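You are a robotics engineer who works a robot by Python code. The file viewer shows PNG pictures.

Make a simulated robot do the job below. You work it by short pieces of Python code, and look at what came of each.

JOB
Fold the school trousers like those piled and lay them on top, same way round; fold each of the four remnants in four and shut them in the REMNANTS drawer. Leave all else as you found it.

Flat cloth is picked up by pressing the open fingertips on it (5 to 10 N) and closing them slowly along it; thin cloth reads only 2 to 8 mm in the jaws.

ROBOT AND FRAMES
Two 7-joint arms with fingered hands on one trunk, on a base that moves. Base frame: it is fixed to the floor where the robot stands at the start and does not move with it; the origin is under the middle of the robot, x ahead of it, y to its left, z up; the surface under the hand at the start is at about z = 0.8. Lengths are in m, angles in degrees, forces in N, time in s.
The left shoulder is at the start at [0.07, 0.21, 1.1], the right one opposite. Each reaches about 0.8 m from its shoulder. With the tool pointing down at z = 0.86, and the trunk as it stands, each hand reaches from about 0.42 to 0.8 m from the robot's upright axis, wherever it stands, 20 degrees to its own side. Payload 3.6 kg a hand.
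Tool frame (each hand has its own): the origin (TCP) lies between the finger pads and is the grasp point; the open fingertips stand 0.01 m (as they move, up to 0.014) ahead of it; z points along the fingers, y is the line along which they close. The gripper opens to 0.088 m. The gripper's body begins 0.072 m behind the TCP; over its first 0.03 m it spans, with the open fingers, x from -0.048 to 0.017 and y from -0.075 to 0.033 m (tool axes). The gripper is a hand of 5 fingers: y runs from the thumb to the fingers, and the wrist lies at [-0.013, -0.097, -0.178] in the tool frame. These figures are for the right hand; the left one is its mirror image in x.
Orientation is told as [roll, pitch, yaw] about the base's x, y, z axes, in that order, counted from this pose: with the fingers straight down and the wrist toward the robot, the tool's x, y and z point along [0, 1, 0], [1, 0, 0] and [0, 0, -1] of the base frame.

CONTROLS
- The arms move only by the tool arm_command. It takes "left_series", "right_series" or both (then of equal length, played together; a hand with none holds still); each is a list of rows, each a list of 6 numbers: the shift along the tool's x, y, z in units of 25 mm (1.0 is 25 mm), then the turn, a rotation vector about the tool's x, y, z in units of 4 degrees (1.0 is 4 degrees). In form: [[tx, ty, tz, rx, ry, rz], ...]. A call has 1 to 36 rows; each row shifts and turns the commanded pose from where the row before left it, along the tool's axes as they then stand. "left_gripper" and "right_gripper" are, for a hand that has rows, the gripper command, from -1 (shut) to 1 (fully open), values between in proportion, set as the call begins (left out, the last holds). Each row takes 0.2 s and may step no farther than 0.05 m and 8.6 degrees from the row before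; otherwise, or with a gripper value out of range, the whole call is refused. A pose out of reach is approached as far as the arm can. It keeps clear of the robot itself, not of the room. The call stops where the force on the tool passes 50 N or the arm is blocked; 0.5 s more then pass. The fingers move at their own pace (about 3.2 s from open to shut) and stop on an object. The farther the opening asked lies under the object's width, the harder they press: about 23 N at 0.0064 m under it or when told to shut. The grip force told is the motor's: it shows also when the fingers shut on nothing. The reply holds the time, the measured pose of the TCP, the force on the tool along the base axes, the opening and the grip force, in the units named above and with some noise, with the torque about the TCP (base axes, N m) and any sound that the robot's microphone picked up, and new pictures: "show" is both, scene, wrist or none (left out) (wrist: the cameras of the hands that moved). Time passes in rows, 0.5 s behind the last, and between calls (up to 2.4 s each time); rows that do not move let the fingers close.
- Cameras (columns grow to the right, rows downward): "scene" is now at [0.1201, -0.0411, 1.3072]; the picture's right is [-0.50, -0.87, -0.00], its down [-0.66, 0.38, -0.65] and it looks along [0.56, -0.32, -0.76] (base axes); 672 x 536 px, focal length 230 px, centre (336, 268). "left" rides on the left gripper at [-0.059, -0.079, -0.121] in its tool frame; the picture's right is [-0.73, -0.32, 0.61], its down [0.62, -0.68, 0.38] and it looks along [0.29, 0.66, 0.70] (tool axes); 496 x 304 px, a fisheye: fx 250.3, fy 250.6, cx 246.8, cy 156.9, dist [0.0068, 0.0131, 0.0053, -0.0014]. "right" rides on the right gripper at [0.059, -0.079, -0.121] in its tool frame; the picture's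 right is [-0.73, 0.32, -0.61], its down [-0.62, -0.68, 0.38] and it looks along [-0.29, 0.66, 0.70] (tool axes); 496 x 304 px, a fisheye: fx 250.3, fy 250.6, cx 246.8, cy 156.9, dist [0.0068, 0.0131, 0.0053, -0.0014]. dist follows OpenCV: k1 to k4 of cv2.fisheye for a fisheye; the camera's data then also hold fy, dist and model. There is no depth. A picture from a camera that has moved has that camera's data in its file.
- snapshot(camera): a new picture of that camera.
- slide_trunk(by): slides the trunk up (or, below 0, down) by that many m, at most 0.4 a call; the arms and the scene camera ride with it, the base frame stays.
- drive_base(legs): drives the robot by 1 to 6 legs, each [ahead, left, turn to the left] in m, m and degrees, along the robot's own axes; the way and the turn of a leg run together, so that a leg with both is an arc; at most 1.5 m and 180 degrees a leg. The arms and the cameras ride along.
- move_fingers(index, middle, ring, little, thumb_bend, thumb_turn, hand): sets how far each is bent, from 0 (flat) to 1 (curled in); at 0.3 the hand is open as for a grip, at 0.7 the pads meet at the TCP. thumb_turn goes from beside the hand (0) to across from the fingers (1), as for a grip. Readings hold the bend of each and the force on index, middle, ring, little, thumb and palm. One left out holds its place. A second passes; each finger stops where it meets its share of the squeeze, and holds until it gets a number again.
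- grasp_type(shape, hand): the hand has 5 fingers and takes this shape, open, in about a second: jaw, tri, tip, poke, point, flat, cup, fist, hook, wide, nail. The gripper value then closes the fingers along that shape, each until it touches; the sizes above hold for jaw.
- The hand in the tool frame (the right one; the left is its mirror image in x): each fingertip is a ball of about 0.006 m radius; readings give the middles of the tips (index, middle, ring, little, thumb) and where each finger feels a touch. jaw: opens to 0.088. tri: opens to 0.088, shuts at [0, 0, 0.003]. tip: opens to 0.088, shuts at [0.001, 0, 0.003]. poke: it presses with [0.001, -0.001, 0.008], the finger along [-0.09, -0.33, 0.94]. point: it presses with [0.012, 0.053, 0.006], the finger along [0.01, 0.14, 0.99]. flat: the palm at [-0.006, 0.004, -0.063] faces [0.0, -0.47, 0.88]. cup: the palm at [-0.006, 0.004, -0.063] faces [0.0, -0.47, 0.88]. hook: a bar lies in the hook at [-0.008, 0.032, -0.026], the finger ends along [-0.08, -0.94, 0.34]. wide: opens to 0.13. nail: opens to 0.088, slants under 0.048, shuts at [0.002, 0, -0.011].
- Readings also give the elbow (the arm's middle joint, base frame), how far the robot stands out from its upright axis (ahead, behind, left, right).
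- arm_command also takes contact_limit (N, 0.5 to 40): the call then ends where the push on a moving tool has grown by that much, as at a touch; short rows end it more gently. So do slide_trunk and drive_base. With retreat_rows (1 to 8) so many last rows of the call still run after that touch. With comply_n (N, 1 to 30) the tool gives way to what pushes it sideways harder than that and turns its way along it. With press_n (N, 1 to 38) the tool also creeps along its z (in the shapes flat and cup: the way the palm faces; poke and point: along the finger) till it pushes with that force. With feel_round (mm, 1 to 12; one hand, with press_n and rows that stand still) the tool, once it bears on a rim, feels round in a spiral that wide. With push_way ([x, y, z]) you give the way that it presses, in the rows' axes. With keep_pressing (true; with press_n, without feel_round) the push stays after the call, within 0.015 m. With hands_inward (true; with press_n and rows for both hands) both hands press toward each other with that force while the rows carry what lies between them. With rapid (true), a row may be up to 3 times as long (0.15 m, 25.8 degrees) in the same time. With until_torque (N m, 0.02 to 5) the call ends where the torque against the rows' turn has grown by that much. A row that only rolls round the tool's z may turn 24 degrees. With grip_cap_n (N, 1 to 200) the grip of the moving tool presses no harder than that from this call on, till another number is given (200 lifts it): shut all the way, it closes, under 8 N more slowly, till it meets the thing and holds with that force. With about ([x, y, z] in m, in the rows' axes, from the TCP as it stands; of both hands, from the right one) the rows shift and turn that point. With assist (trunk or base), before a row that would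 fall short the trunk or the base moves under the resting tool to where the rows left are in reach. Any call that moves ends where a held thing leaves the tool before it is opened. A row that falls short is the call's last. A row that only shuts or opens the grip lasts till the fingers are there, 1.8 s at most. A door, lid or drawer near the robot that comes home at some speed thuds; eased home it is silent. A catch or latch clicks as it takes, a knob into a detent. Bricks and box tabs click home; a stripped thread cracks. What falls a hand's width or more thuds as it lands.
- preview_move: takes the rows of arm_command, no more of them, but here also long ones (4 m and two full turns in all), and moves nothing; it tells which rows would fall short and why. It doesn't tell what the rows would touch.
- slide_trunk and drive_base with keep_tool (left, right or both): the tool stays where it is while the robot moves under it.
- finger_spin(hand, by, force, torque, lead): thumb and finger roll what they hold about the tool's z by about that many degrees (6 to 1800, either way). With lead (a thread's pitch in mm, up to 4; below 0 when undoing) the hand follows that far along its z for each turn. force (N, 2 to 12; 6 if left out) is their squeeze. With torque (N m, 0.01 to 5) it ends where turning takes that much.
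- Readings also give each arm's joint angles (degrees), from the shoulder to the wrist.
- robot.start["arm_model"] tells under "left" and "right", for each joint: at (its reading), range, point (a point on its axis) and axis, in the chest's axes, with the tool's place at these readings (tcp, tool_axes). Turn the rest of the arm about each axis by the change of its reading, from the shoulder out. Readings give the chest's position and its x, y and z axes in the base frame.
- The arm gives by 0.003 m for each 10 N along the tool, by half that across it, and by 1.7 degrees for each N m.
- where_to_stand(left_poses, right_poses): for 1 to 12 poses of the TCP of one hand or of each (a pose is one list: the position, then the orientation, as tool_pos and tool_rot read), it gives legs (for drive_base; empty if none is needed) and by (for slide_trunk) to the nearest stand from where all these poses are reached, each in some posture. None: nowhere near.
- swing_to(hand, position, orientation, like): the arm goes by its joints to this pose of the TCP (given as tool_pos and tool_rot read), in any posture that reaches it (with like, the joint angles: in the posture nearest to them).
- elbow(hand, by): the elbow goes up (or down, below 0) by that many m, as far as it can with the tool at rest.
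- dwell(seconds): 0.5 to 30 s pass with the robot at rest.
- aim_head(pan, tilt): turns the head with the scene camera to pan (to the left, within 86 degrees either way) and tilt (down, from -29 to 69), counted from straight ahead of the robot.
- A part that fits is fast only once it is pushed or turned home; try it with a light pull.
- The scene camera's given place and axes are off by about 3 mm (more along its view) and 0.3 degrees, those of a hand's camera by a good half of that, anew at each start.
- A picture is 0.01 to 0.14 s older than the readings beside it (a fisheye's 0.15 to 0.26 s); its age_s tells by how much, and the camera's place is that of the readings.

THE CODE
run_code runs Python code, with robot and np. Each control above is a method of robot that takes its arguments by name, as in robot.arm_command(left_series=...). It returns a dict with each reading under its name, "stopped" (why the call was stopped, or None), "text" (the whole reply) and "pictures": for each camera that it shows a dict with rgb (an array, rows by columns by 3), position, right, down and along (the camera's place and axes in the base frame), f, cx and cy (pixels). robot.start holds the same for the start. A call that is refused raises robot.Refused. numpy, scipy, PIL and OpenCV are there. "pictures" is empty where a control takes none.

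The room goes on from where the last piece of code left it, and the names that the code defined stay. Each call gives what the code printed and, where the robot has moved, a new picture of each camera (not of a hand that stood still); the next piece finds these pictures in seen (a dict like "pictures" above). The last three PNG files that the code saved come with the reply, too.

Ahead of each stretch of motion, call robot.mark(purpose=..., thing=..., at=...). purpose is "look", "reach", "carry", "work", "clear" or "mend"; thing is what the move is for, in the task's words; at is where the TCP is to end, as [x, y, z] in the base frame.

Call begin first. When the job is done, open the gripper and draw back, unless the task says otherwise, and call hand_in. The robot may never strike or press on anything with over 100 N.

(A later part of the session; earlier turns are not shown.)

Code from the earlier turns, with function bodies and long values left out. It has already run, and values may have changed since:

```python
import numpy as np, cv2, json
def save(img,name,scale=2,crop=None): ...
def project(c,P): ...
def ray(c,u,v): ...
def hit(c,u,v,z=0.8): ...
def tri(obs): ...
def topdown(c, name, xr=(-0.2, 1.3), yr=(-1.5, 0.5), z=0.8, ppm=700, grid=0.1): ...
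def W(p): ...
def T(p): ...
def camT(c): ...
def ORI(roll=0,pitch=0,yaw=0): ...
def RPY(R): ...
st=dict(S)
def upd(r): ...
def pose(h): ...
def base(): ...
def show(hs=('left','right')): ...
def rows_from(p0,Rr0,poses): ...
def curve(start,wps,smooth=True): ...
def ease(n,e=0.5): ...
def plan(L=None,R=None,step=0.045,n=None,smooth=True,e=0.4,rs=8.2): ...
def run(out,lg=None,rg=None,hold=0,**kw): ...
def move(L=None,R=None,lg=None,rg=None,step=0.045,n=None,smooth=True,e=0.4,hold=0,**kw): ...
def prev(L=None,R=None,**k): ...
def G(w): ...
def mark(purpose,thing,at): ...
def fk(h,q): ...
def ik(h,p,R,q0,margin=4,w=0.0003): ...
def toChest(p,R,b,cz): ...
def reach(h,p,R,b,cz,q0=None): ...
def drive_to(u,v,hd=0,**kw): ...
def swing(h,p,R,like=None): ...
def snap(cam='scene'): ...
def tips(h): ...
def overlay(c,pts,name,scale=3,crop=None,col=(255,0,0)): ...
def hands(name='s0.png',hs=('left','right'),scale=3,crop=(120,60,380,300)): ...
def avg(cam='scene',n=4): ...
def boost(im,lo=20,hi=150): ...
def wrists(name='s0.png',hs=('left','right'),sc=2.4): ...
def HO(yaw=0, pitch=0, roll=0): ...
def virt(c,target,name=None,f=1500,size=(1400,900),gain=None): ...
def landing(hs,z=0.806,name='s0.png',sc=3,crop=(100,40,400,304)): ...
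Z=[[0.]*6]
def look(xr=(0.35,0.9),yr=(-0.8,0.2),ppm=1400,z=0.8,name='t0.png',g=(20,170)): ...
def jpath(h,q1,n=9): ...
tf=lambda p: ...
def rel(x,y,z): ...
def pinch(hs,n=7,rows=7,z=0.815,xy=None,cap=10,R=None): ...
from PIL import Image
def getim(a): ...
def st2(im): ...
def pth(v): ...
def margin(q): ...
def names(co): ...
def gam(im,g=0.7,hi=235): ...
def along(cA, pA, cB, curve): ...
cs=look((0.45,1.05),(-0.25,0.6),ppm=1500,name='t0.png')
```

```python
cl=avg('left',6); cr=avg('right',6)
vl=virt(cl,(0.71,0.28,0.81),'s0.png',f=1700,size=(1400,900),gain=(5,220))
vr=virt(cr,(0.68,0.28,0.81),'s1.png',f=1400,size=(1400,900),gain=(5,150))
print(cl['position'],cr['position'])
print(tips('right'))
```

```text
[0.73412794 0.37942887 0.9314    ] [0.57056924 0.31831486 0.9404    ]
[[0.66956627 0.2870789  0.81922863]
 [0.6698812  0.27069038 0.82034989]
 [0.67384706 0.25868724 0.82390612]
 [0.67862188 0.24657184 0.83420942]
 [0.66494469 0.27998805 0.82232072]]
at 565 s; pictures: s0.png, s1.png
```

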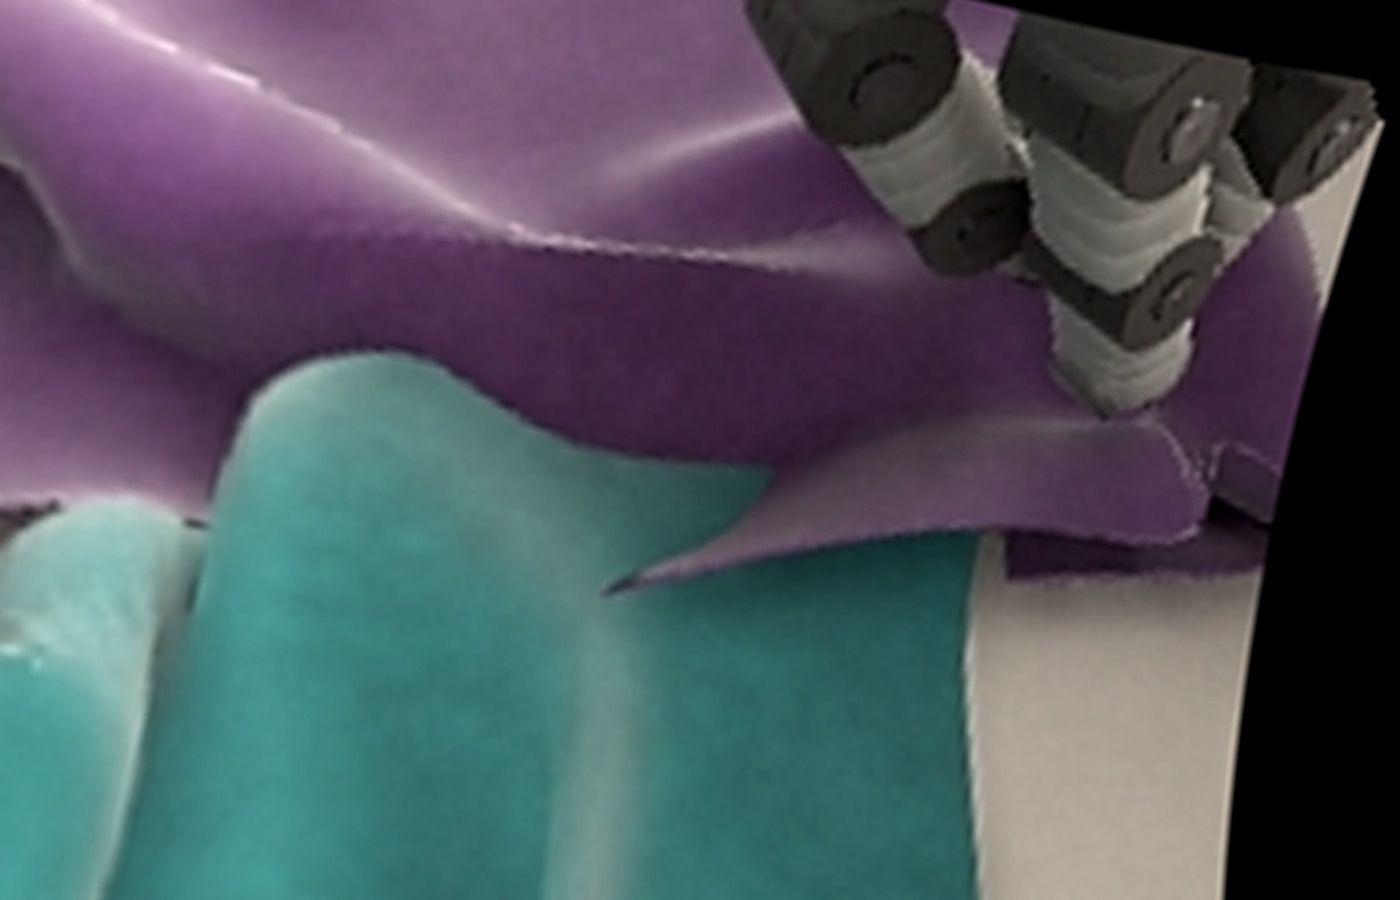

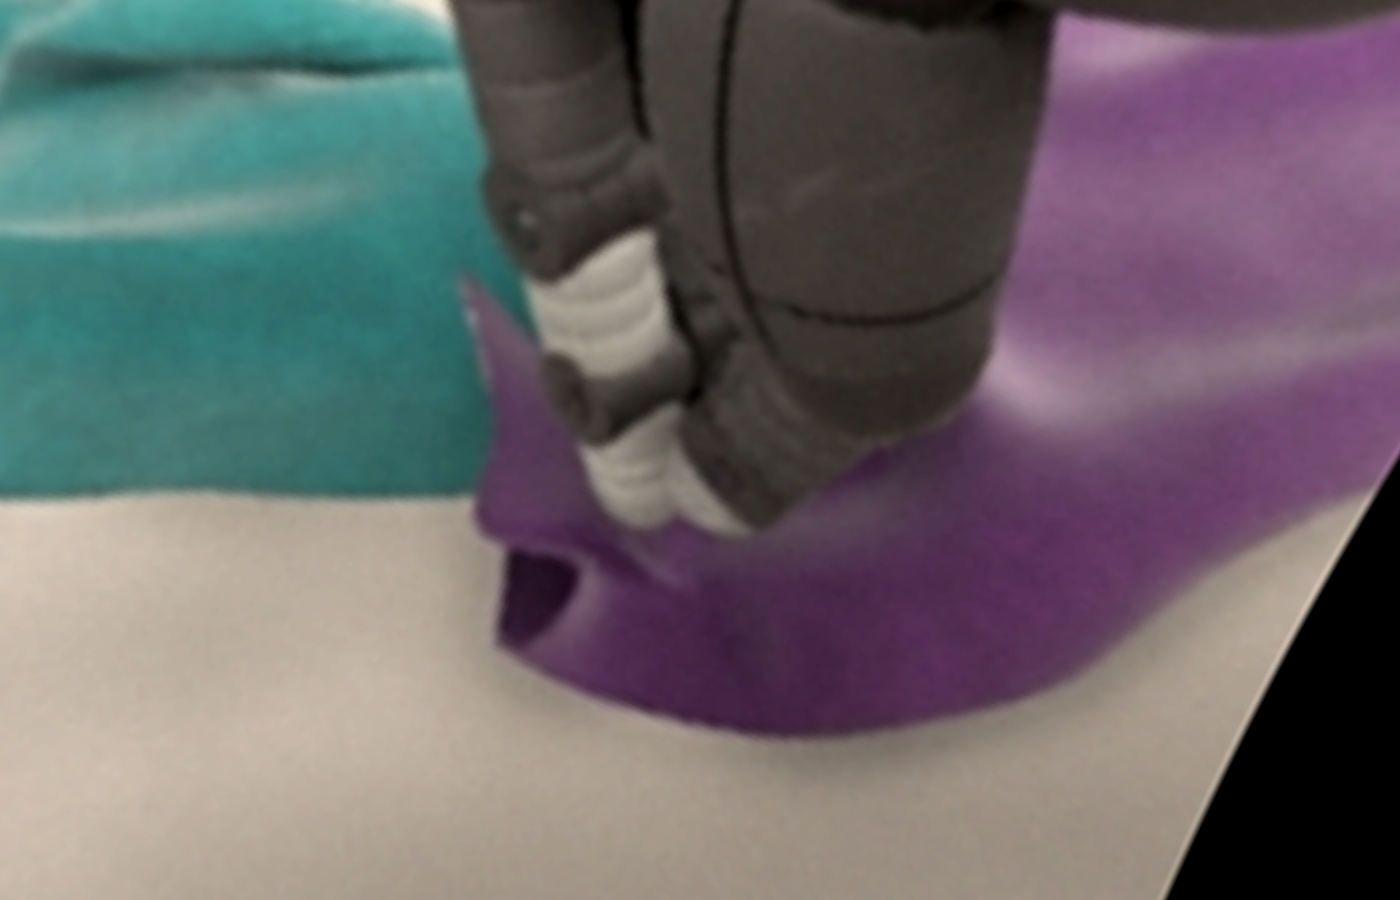

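```python
print('tip',tri([(vl,605,593),(vr,461,275)]))
print('edge bend',tri([(vl,1205,510),(vr,480,520)]))
for n,(a,b) in dict(fold_end=(498,640),fold1=(800,735),fold2=(1060,680),fold3=(1200,570),tealedge=(470,497),tealedge2=(100,497)).items(): print(n,np.round(hit(vr,a,b,0.803),3))
for n,(a,b,z) in dict(A=(1008,577,0.802),tealedge=(975,545,0.802),slit0=(775,468,0.806),slit1=(550,440,0.81),hump=(370,352,0.825),end=(212,510,0.803)).items(): print(n,np.round(hit(vl,a,b,z),3))
topdown(dict(cl,rgb=boost(cl['rgb'],5,220)),'t0.png',xr=(0.6,0.86),yr=(0.15,0.42),z=0.806,ppm=4000,grid=0.02)
topdown(dict(cr,rgb=boost(cr['rgb'],5,150)),'t1.png',xr=(0.6,0.86),yr=(0.15,0.42),z=0.806,ppm=4000,grid=0.02)
```

```text
tip (array([0.72137609, 0.29888997, 0.8127706 ]), [array([16.6, 26.9]), array([ 11.9, -15. ])])
edge bend (array([0.67199692, 0.30694044, 0.81952232]), [array([19.1, 25.1]), array([ 16.1, -16.6])])
fold_end [0.666 0.31  0.803]
fold1 [0.642 0.281 0.803]
fold2 [0.639 0.251 0.803]
fold3 [0.647 0.227 0.803]
tealedge [0.688 0.308 0.803]
tealedge2 [0.704 0.353 0.803]
A [0.684 0.295 0.802]
tealedge [0.686 0.291 0.802]
slit0 [0.703 0.281 0.806]
slit1 [0.723 0.275 0.81 ]
hump [0.738 0.275 0.825]
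end [0.756 0.271 0.803]
at 565 s; pictures: t0.png, t1.png
```

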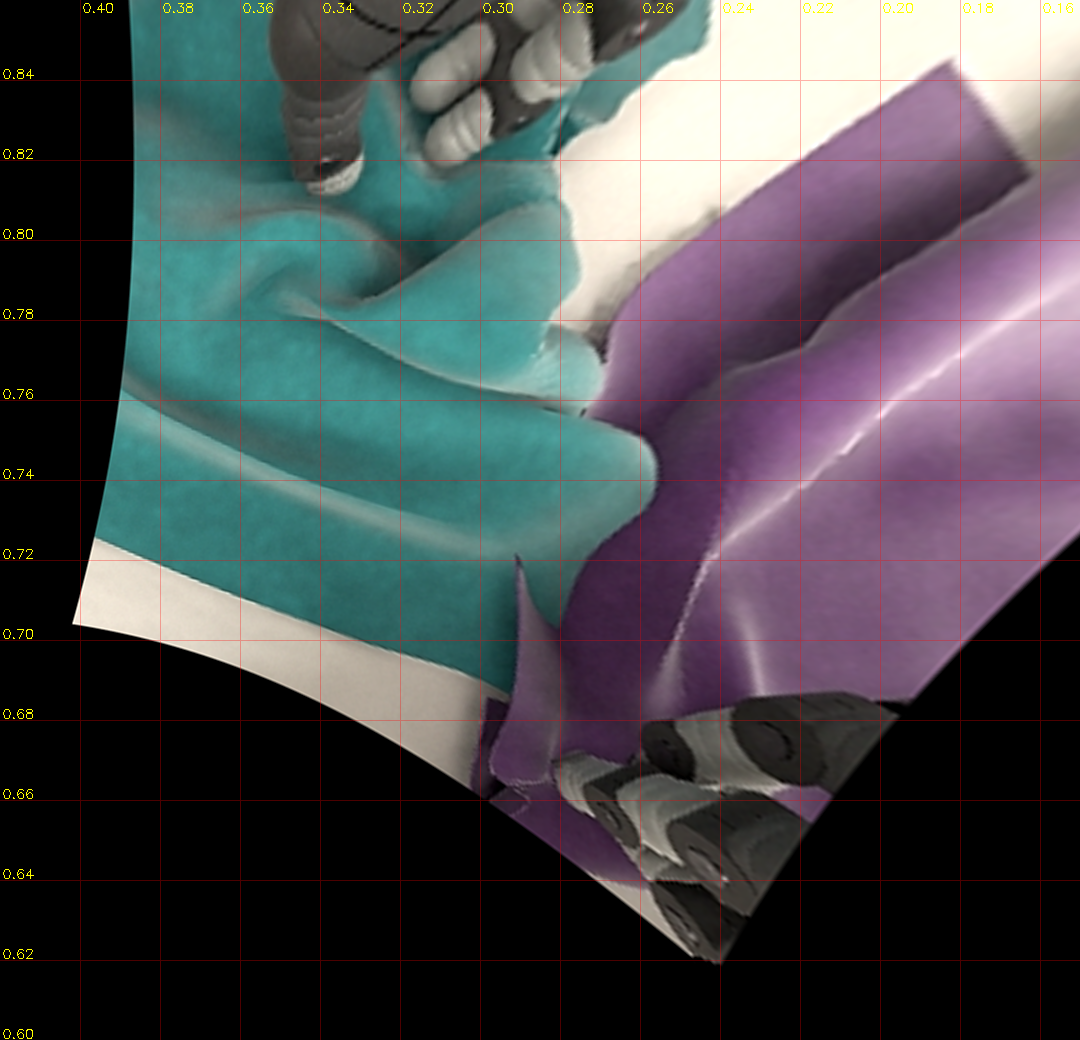

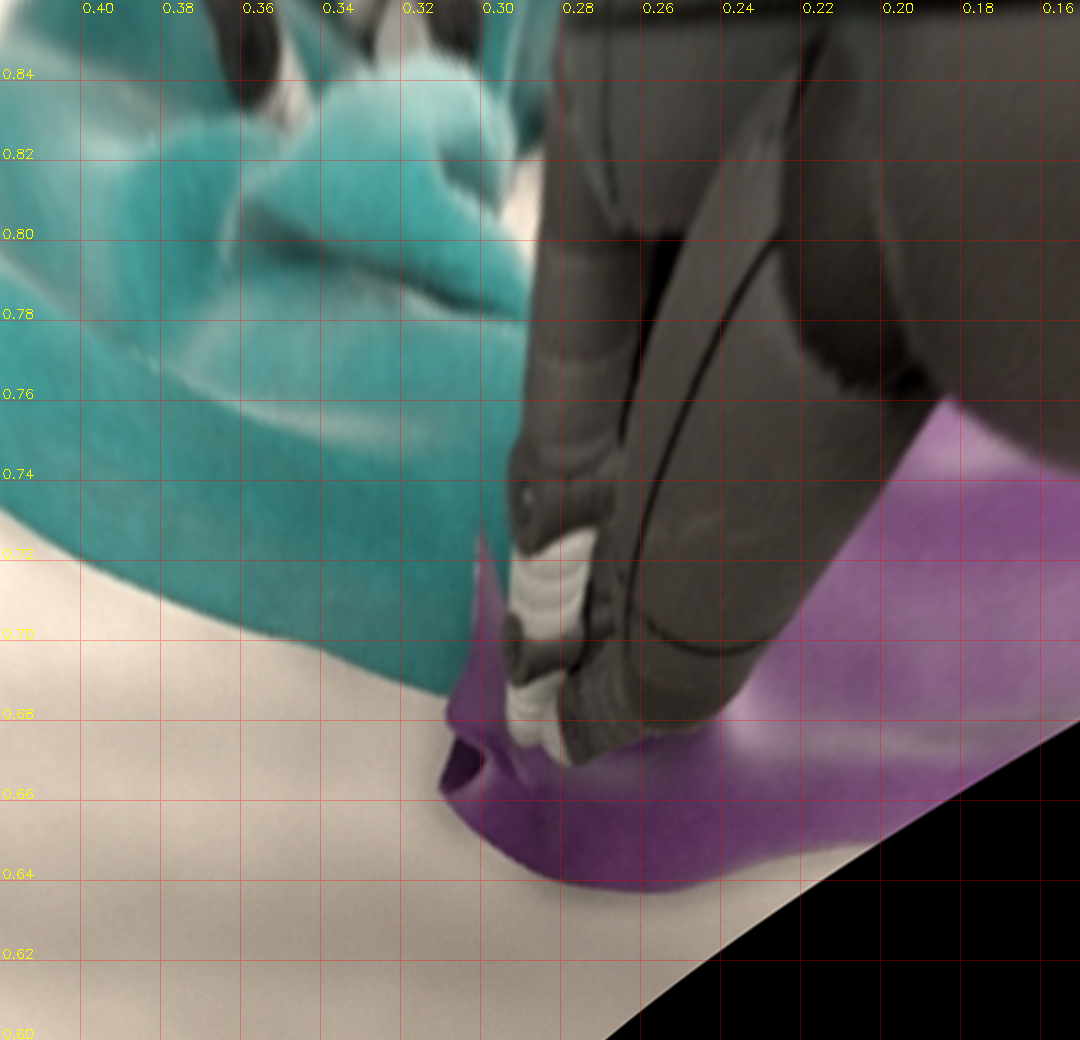

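```python
Rg=HO(80,-2)
r=prev(R=[((0.660,0.272,0.842),HO(40,-2)),((0.654,0.264,0.832),Rg)],step=0.03)
r=prev(R=[((0.660,0.272,0.842),HO(40,-2)),((0.654,0.264,0.812),Rg),((0.58,0.27,0.825),Rg)],step=0.03)
print(reach('right',np.array((0.58,0.27,0.825)),Rg,base(),1.26,st['right_joint angles']))
```

```text
10 rows: every row is in reach
right fingertips at the last pose, as now bent (base frame): [[0.704, 0.02, 0.827], [0.716, 0.009, 0.828], [0.728, 0.003, 0.831], [0.74, -0.002, 0.841], [0.706, 0.012, 0.83]]
16 rows: every row is in reach
right fingertips at the last pose, as now bent (base frame): [[0.637, 0.052, 0.82], [0.649, 0.041, 0.821], [0.661, 0.035, 0.824], [0.673, 0.03, 0.834], [0.639, 0.044, 0.823]]
(array([ 31.,  26., -73., 106.,  45., -52., -11.]), np.float64(0.0), array([ 0.22, -0.32,  1.02]))
at 565 s; pictures: scene
```

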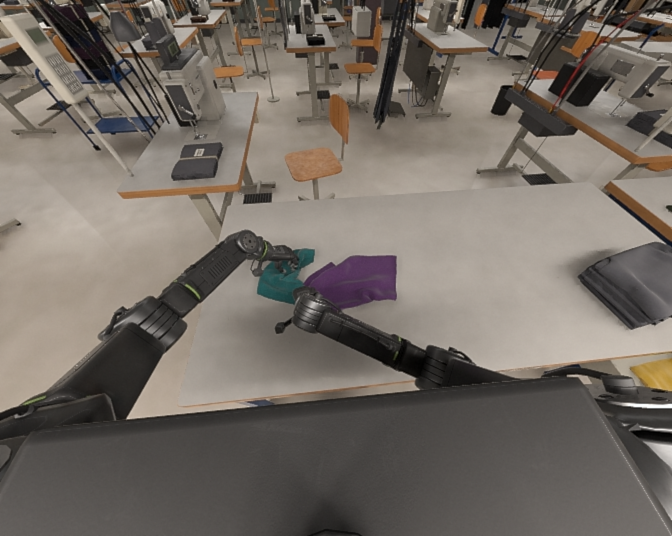

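```python
mark('mend','purple remnant: grip anew near the snag',(0.655,0.263,0.812))
move(R=[((0.661,0.272,0.848),HO(40,-2)),((0.655,0.263,0.836),Rg)],rg=G(0.044),step=0.03)
show()
landing(('right',),z=0.806,name='s0.png',sc=3.5)
cl=avg('left',3); virt(cl,(0.71,0.28,0.81),'s1.png',f=1300,size=(1400,900),gain=(5,220));
```

```text
t 568.9 stopped None base [ 0.243  0.218 -0.851] chest z 1.2611
  left [0.8204 0.3259 0.8126] [  0.2  -1.2 -67.6] F [-2.2  2.1 27.4] open 0.0198 grip 0.3 ff [0.0, 0.0, 0.1, 0.0, 0.0, 0.0] q [45.0, 24.2, -56.0, 57.8, 81.2, -51.6, -55.3]
  right [0.6566 0.2631 0.8348] [ 0.  -2.1 80. ] F [-0.5  0.8  0.1] open 0.0434 grip 0.0 ff [0.1, 0.0, 0.1, 0.0, 0.0, 0.0] q [41.1, 23.4, -73.6, 93.6, 58.9, -49.5, -21.1]
at 569 s; pictures: scene, right, s0.png, s1.png
```

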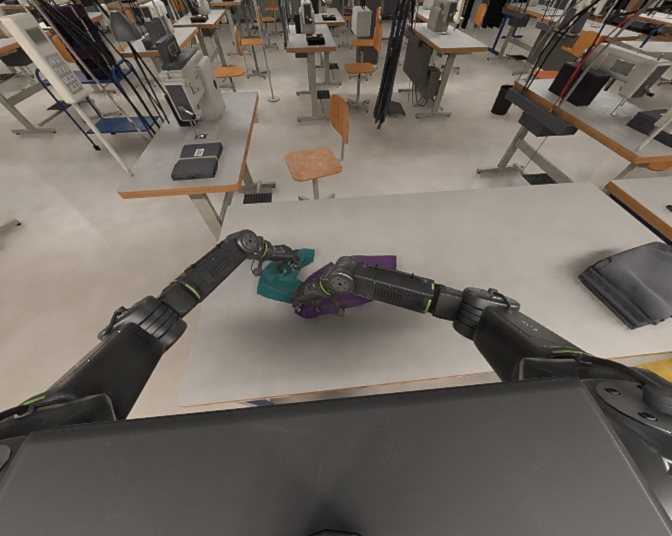

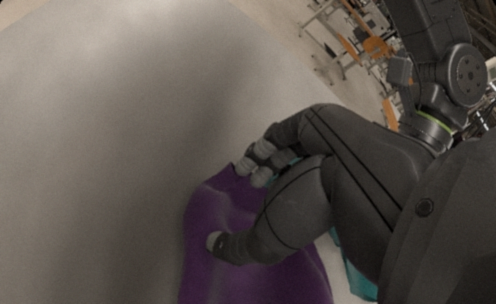

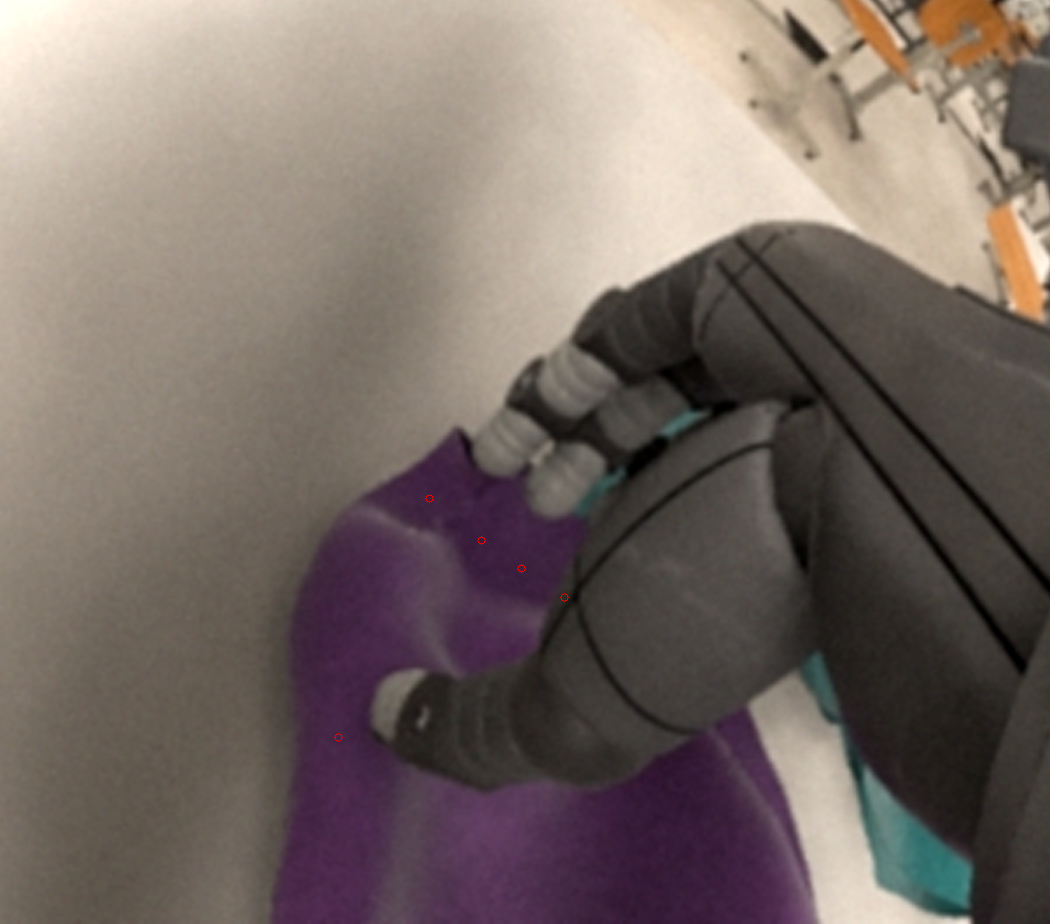

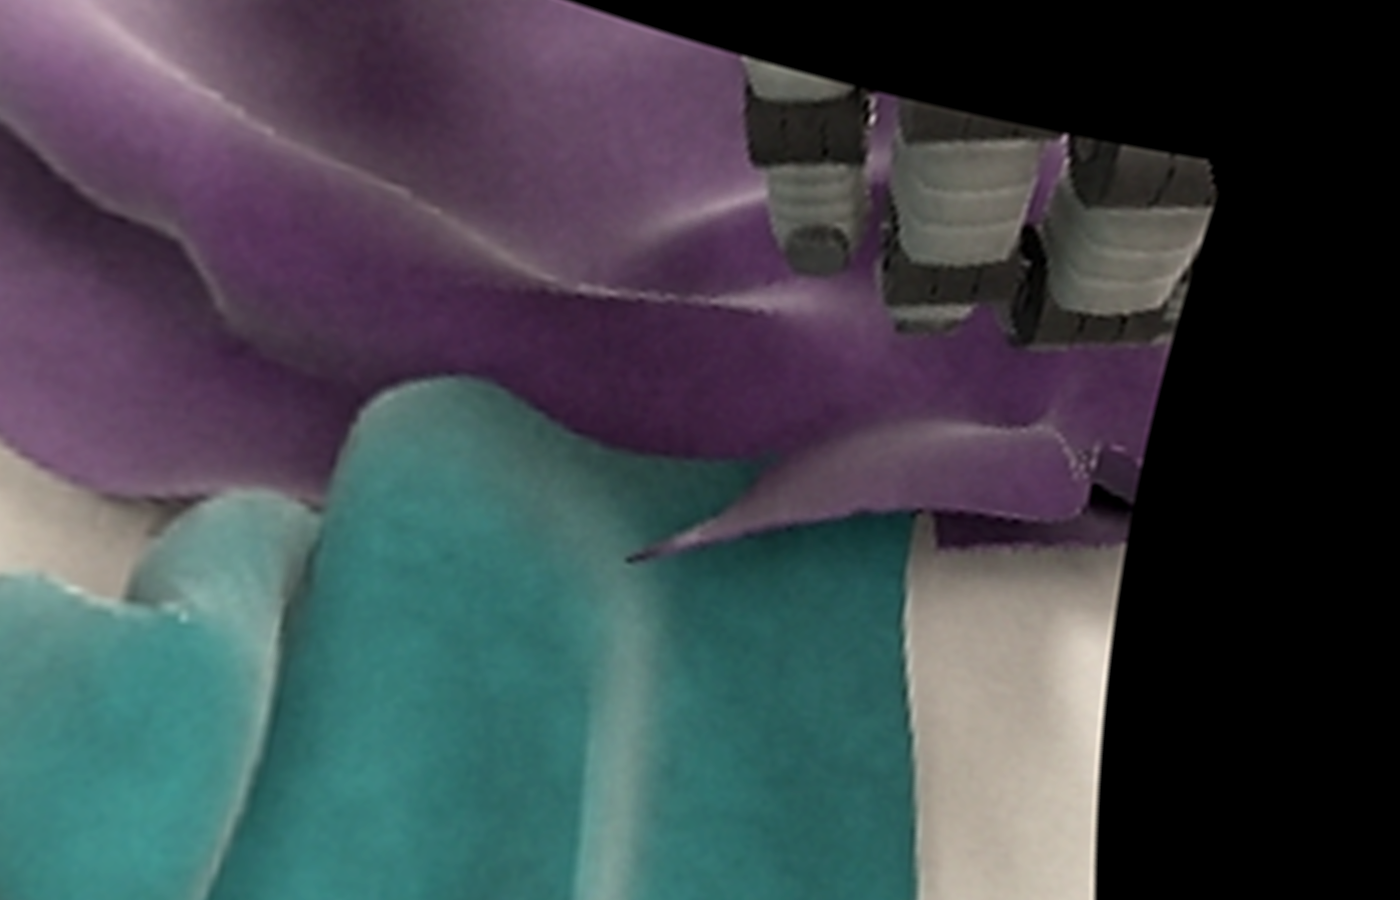

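```python
pinch(('right',),n=8,rows=8,z=0.818,xy={'right':(0.656,0.265)},cap=23,R={'right':Rg})
move(R=[((0.648,0.268,0.826),Rg)],step=0.01)
show(); print(st['right_fingertips'])
wrists('s0.png')
```

```text
shut right [0.6566 0.2655 0.8114] [-2.3, -0.4, 8.9] 0.0 22.8 [[0.0058, -0.0007, 0.003], [-0.0058, 0.0014, 0.0045]] [-0.0015, -0.0097, 0.0016]
t 575.6 stopped None base [ 0.243  0.217 -0.851] chest z 1.2611
  left [0.8205 0.3258 0.8127] [  0.2  -1.2 -67.6] F [-2.1  1.5 27.1] open 0.0194 grip 0.4 ff [0.1, 0.1, 0.0, 0.0, 0.1, 0.0] q [45.0, 24.2, -55.9, 57.9, 81.2, -51.6, -55.3]
  right [0.648  0.2678 0.8227] [-0.1 -2.1 80.1] F [ 0.2 -0.2 -0.3] open 0.0 grip 23.1 ff [0.1, 0.1, 0.0, 0.0, 0.1, 0.0] q [39.5, 22.7, -74.2, 93.0, 56.9, -48.4, -20.7]
[[0.0058, -0.0007, 0.003], [-0.0058, 0.0014, 0.0045], [-0.023, -0.0021, -0.0003], [-0.0365, -0.0004, -0.0099], [-0.0015, -0.0097, 0.0016]]
at 576 s; pictures: scene, right, s0.png
```

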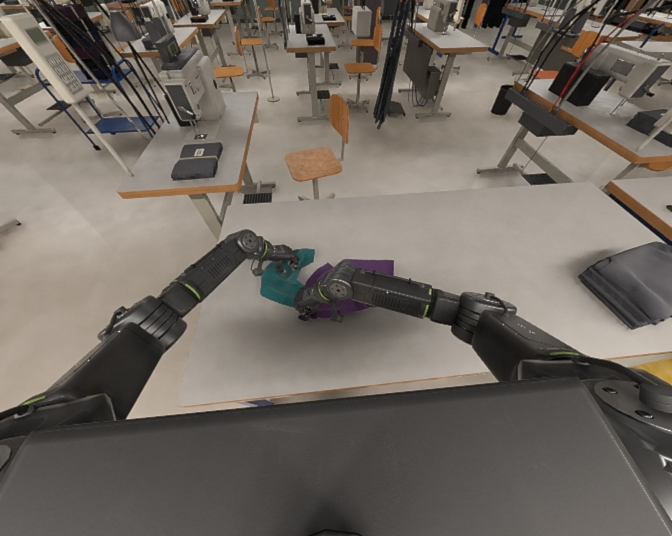

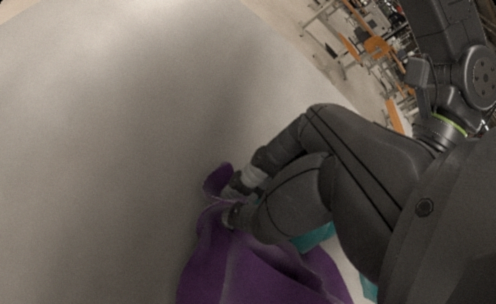

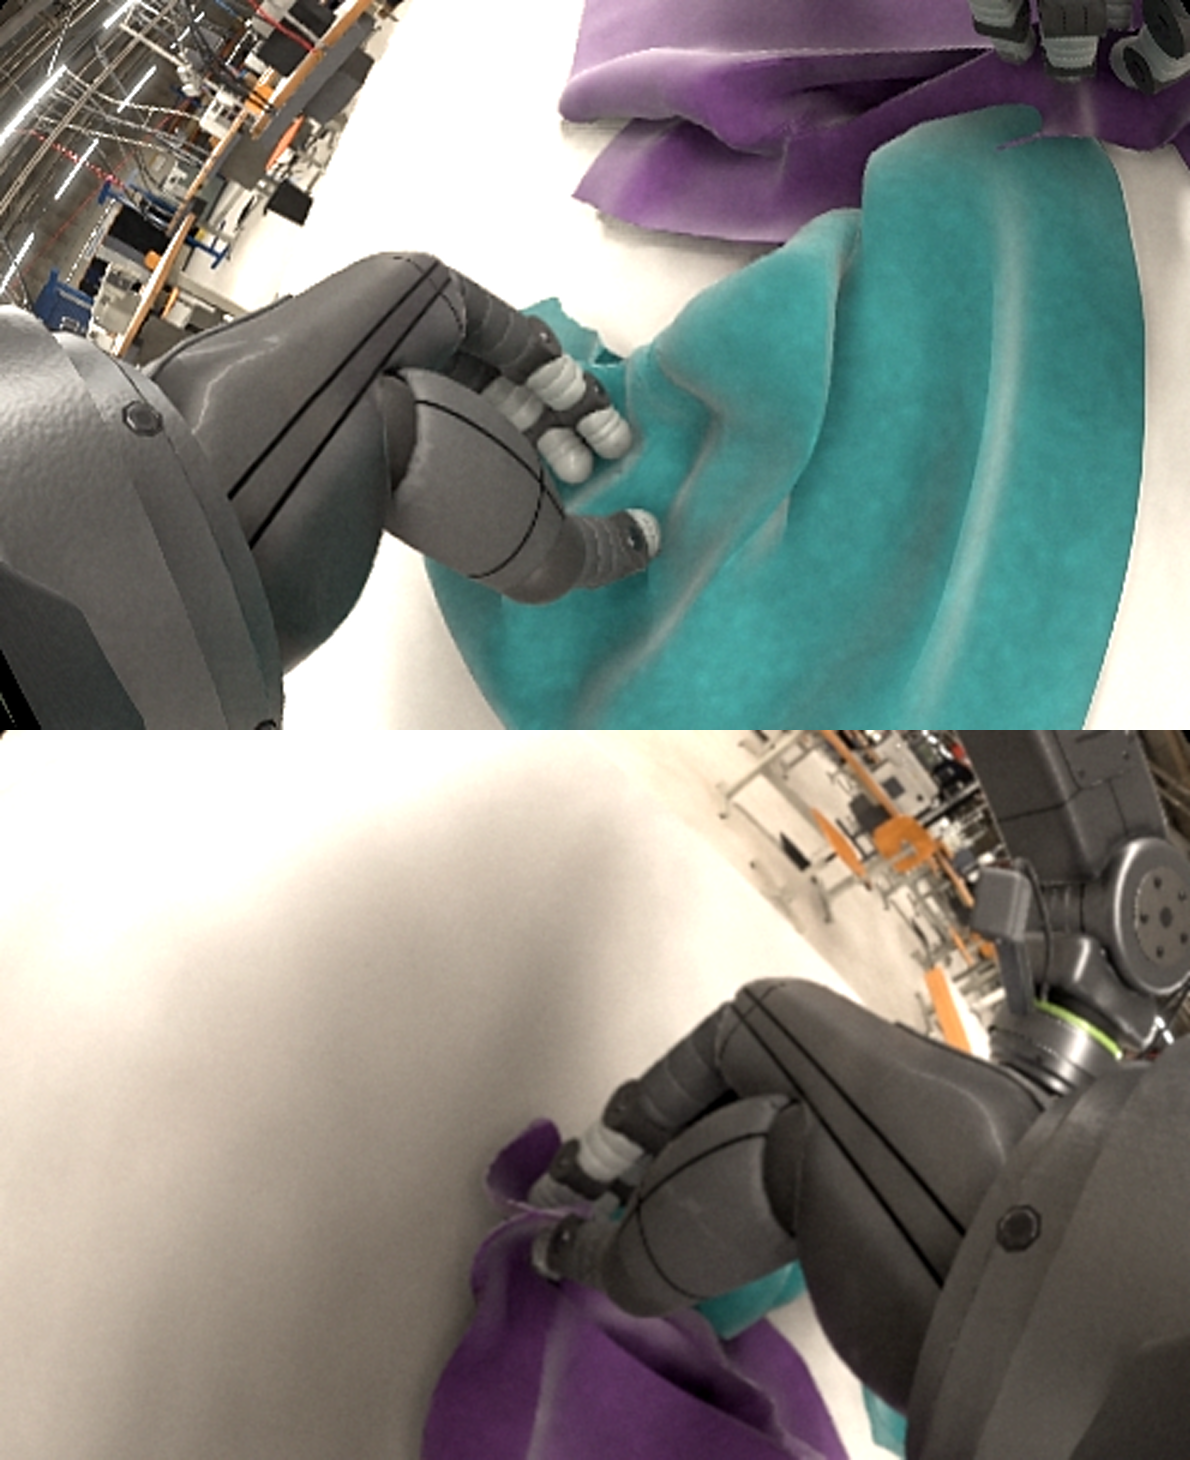

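```python
mark('mend','purple remnant: slide it out of the teal',(0.57,0.275,0.826))
move(R=[((0.57,0.275,0.826),Rg)],step=0.008,smooth=False,contact_limit=12)
show(); print(st['right_fingertips'])
wrists('s0.png')
cl=avg('left',4); virt(cl,(0.70,0.28,0.81),'s1.png',f=1300,size=(1400,900),gain=(5,220));
```

```text
t 579.2 stopped None base [ 0.243  0.218 -0.851] chest z 1.2611
  left [0.8206 0.3258 0.8125] [ -0.   -1.3 -67.6] F [-4.1  1.  26.9] open 0.0205 grip 0.6 ff [0.0, 0.0, 0.0, 0.0, 0.0, 0.1] q [45.0, 24.2, -55.9, 57.8, 81.3, -51.6, -55.4]
  right [0.5722 0.2757 0.8266] [-0.  -1.7 80.1] F [5.3 2.  0. ] open 0.0 grip 23.3 ff [0.1, 0.0, 0.1, 0.0, 0.0, 0.0] q [32.4, 25.4, -75.9, 107.1, 42.5, -52.4, -8.1]
[[0.0052, 0.0008, 0.0028], [-0.0062, 0.0024, 0.0039], [-0.0246, 0.0009, 0.0009], [-0.0365, -0.0004, -0.0099], [-0.0034, -0.0088, 0.0019]]
at 579 s; pictures: scene, right, s0.png, s1.png
```

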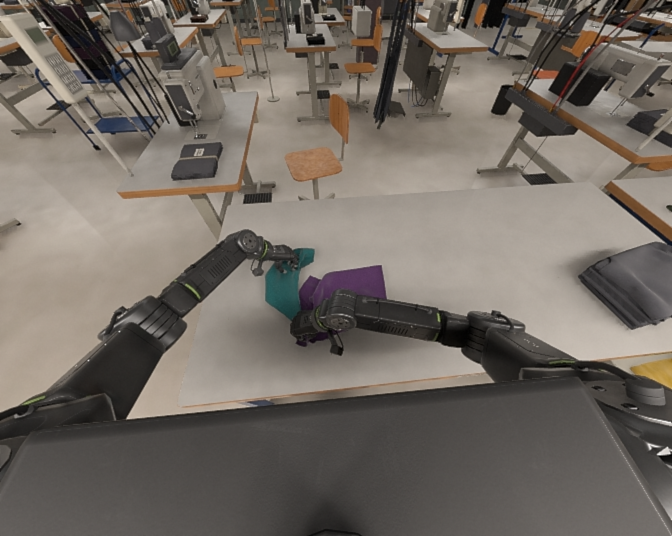

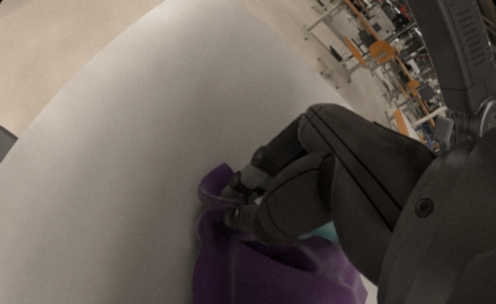

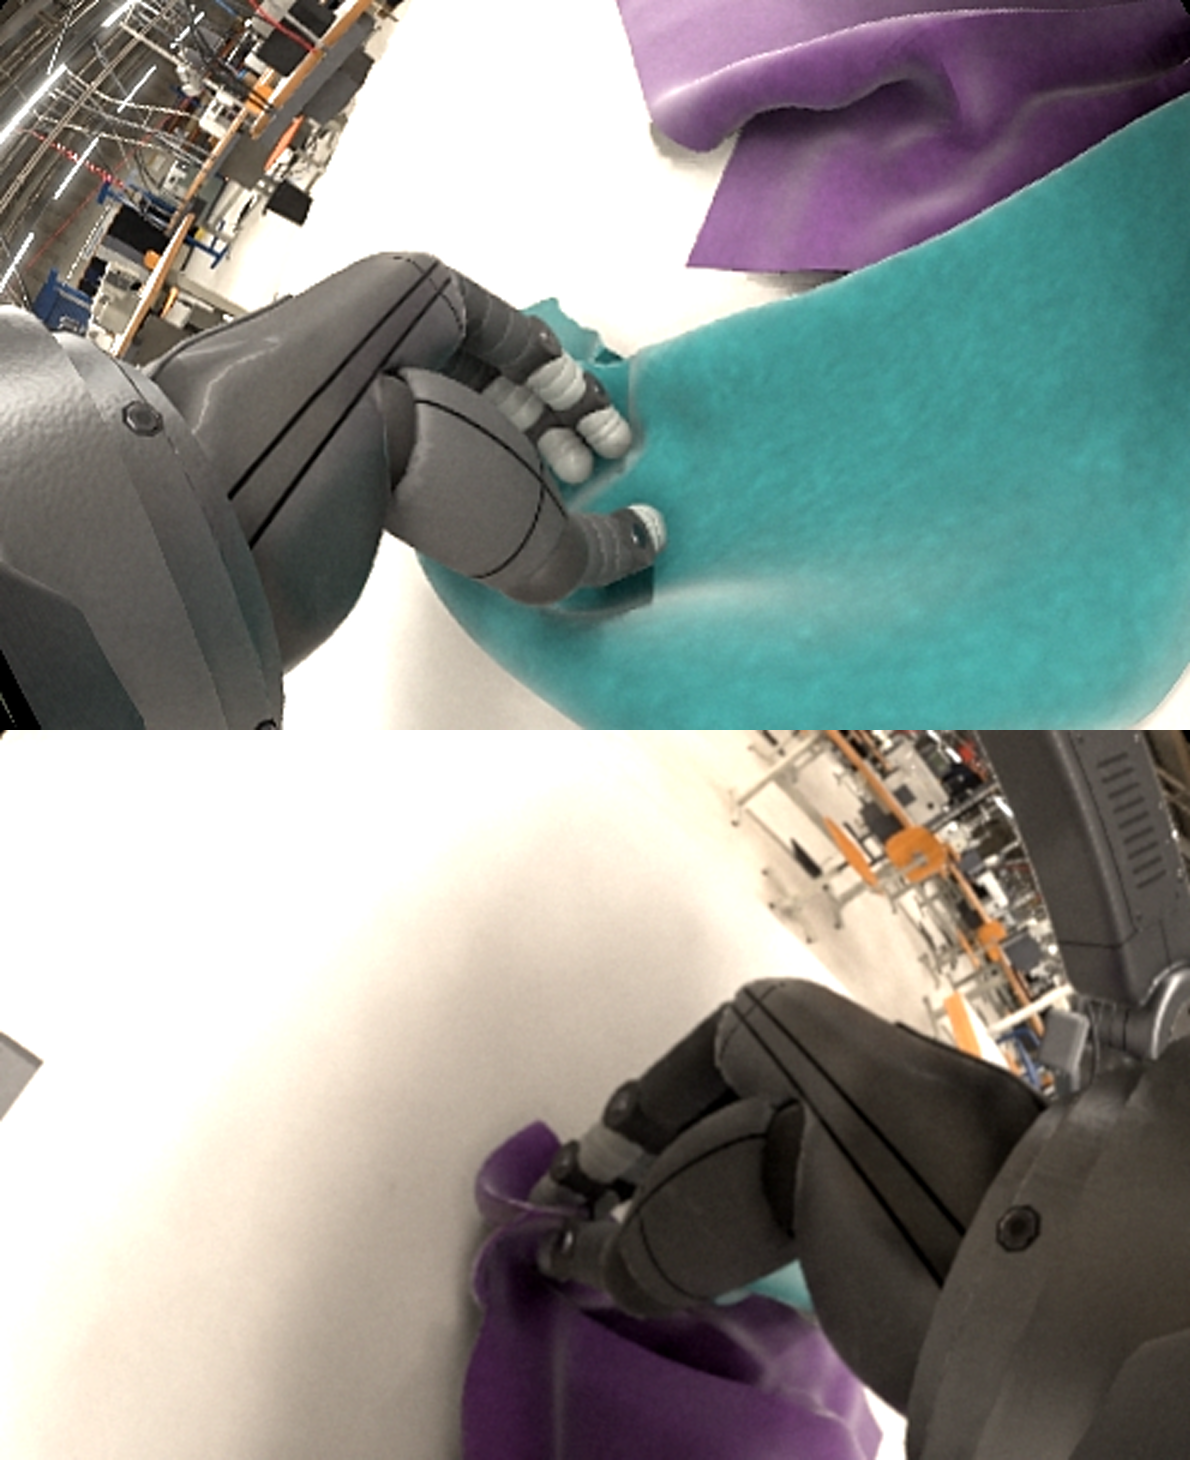

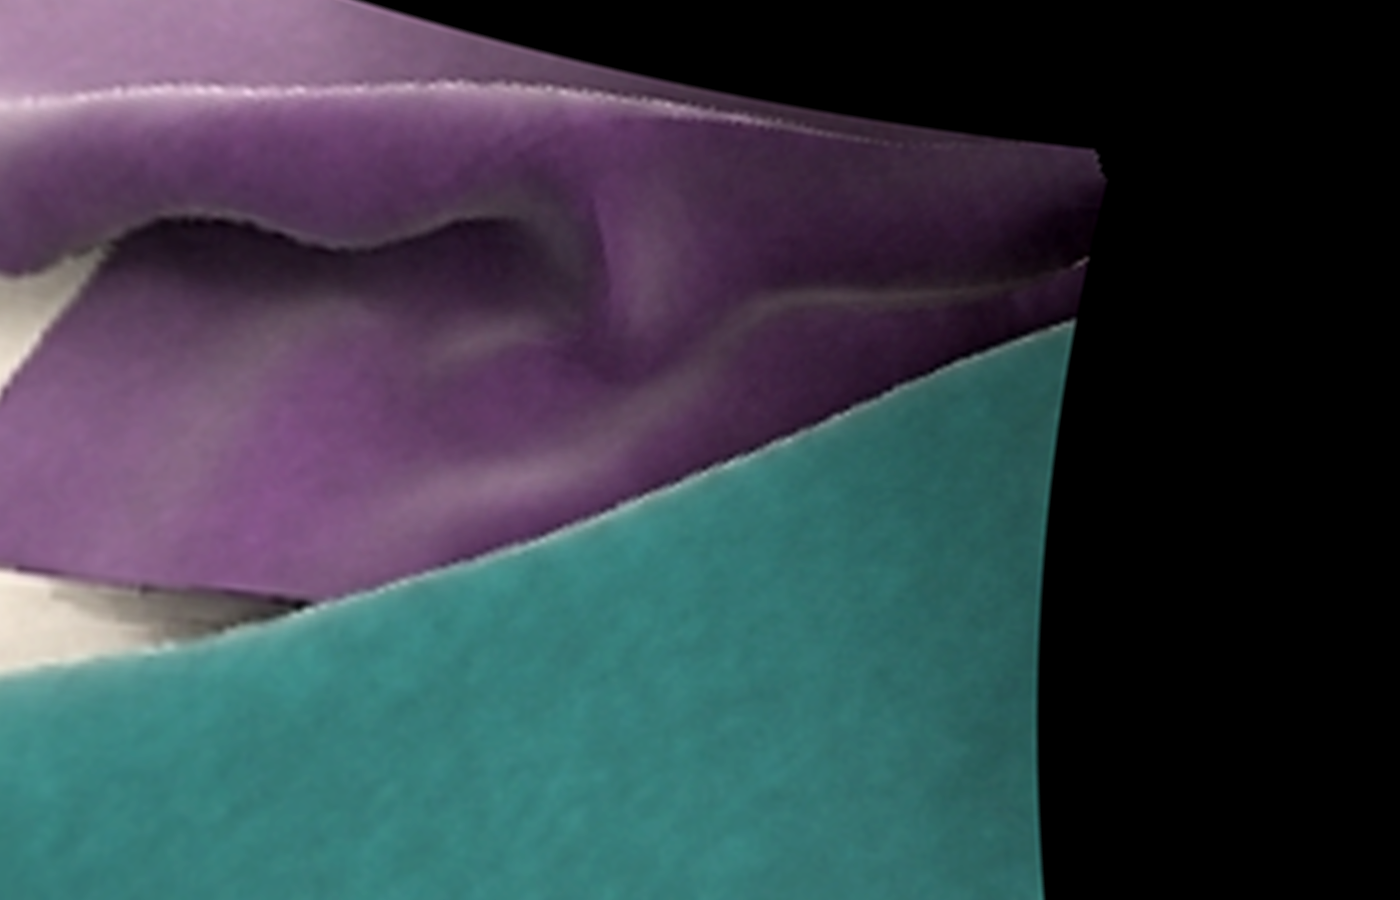

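```python
mark('mend','purple remnant: slide it out of the teal',(0.53,0.27,0.826))
move(R=[((0.53,0.27,0.826),Rg)],step=0.004,smooth=False,contact_limit=11)
show(); print(st['right_fingertips'])
wrists('s0.png')
cs=look((0.45,1.05),(-0.25,0.6),ppm=1500,name='t0.png')
```

```text
t 582.5 stopped None base [ 0.243  0.218 -0.851] chest z 1.2611
  left [0.8192 0.3247 0.8122] [ -0.4  -1.4 -67.5] F [-8.3 -0.4 26.5] open 0.0207 grip 0.5 ff [0.0, 0.1, 0.0, 0.1, 0.0, 0.1] q [44.8, 24.3, -55.9, 58.2, 81.4, -51.8, -55.0]
  right [0.5324 0.2702 0.8267] [ 0.  -1.9 79.5] F [13.3  3.5 -1. ] open 0.0 grip 23.2 ff [0.0, 0.0, 0.0, 0.0, 0.0, 0.0] q [27.4, 28.0, -76.7, 114.1, 35.0, -53.9, -3.1]
[[0.0036, -0.0105, -0.0022], [-0.011, 0.0104, 0.0078], [-0.0231, -0.0018, 0.0002], [-0.0365, -0.0004, -0.0099], [-0.0124, 0.0038, -0.0033]]
at 582 s; pictures: scene, right, s0.png, t0.png
```

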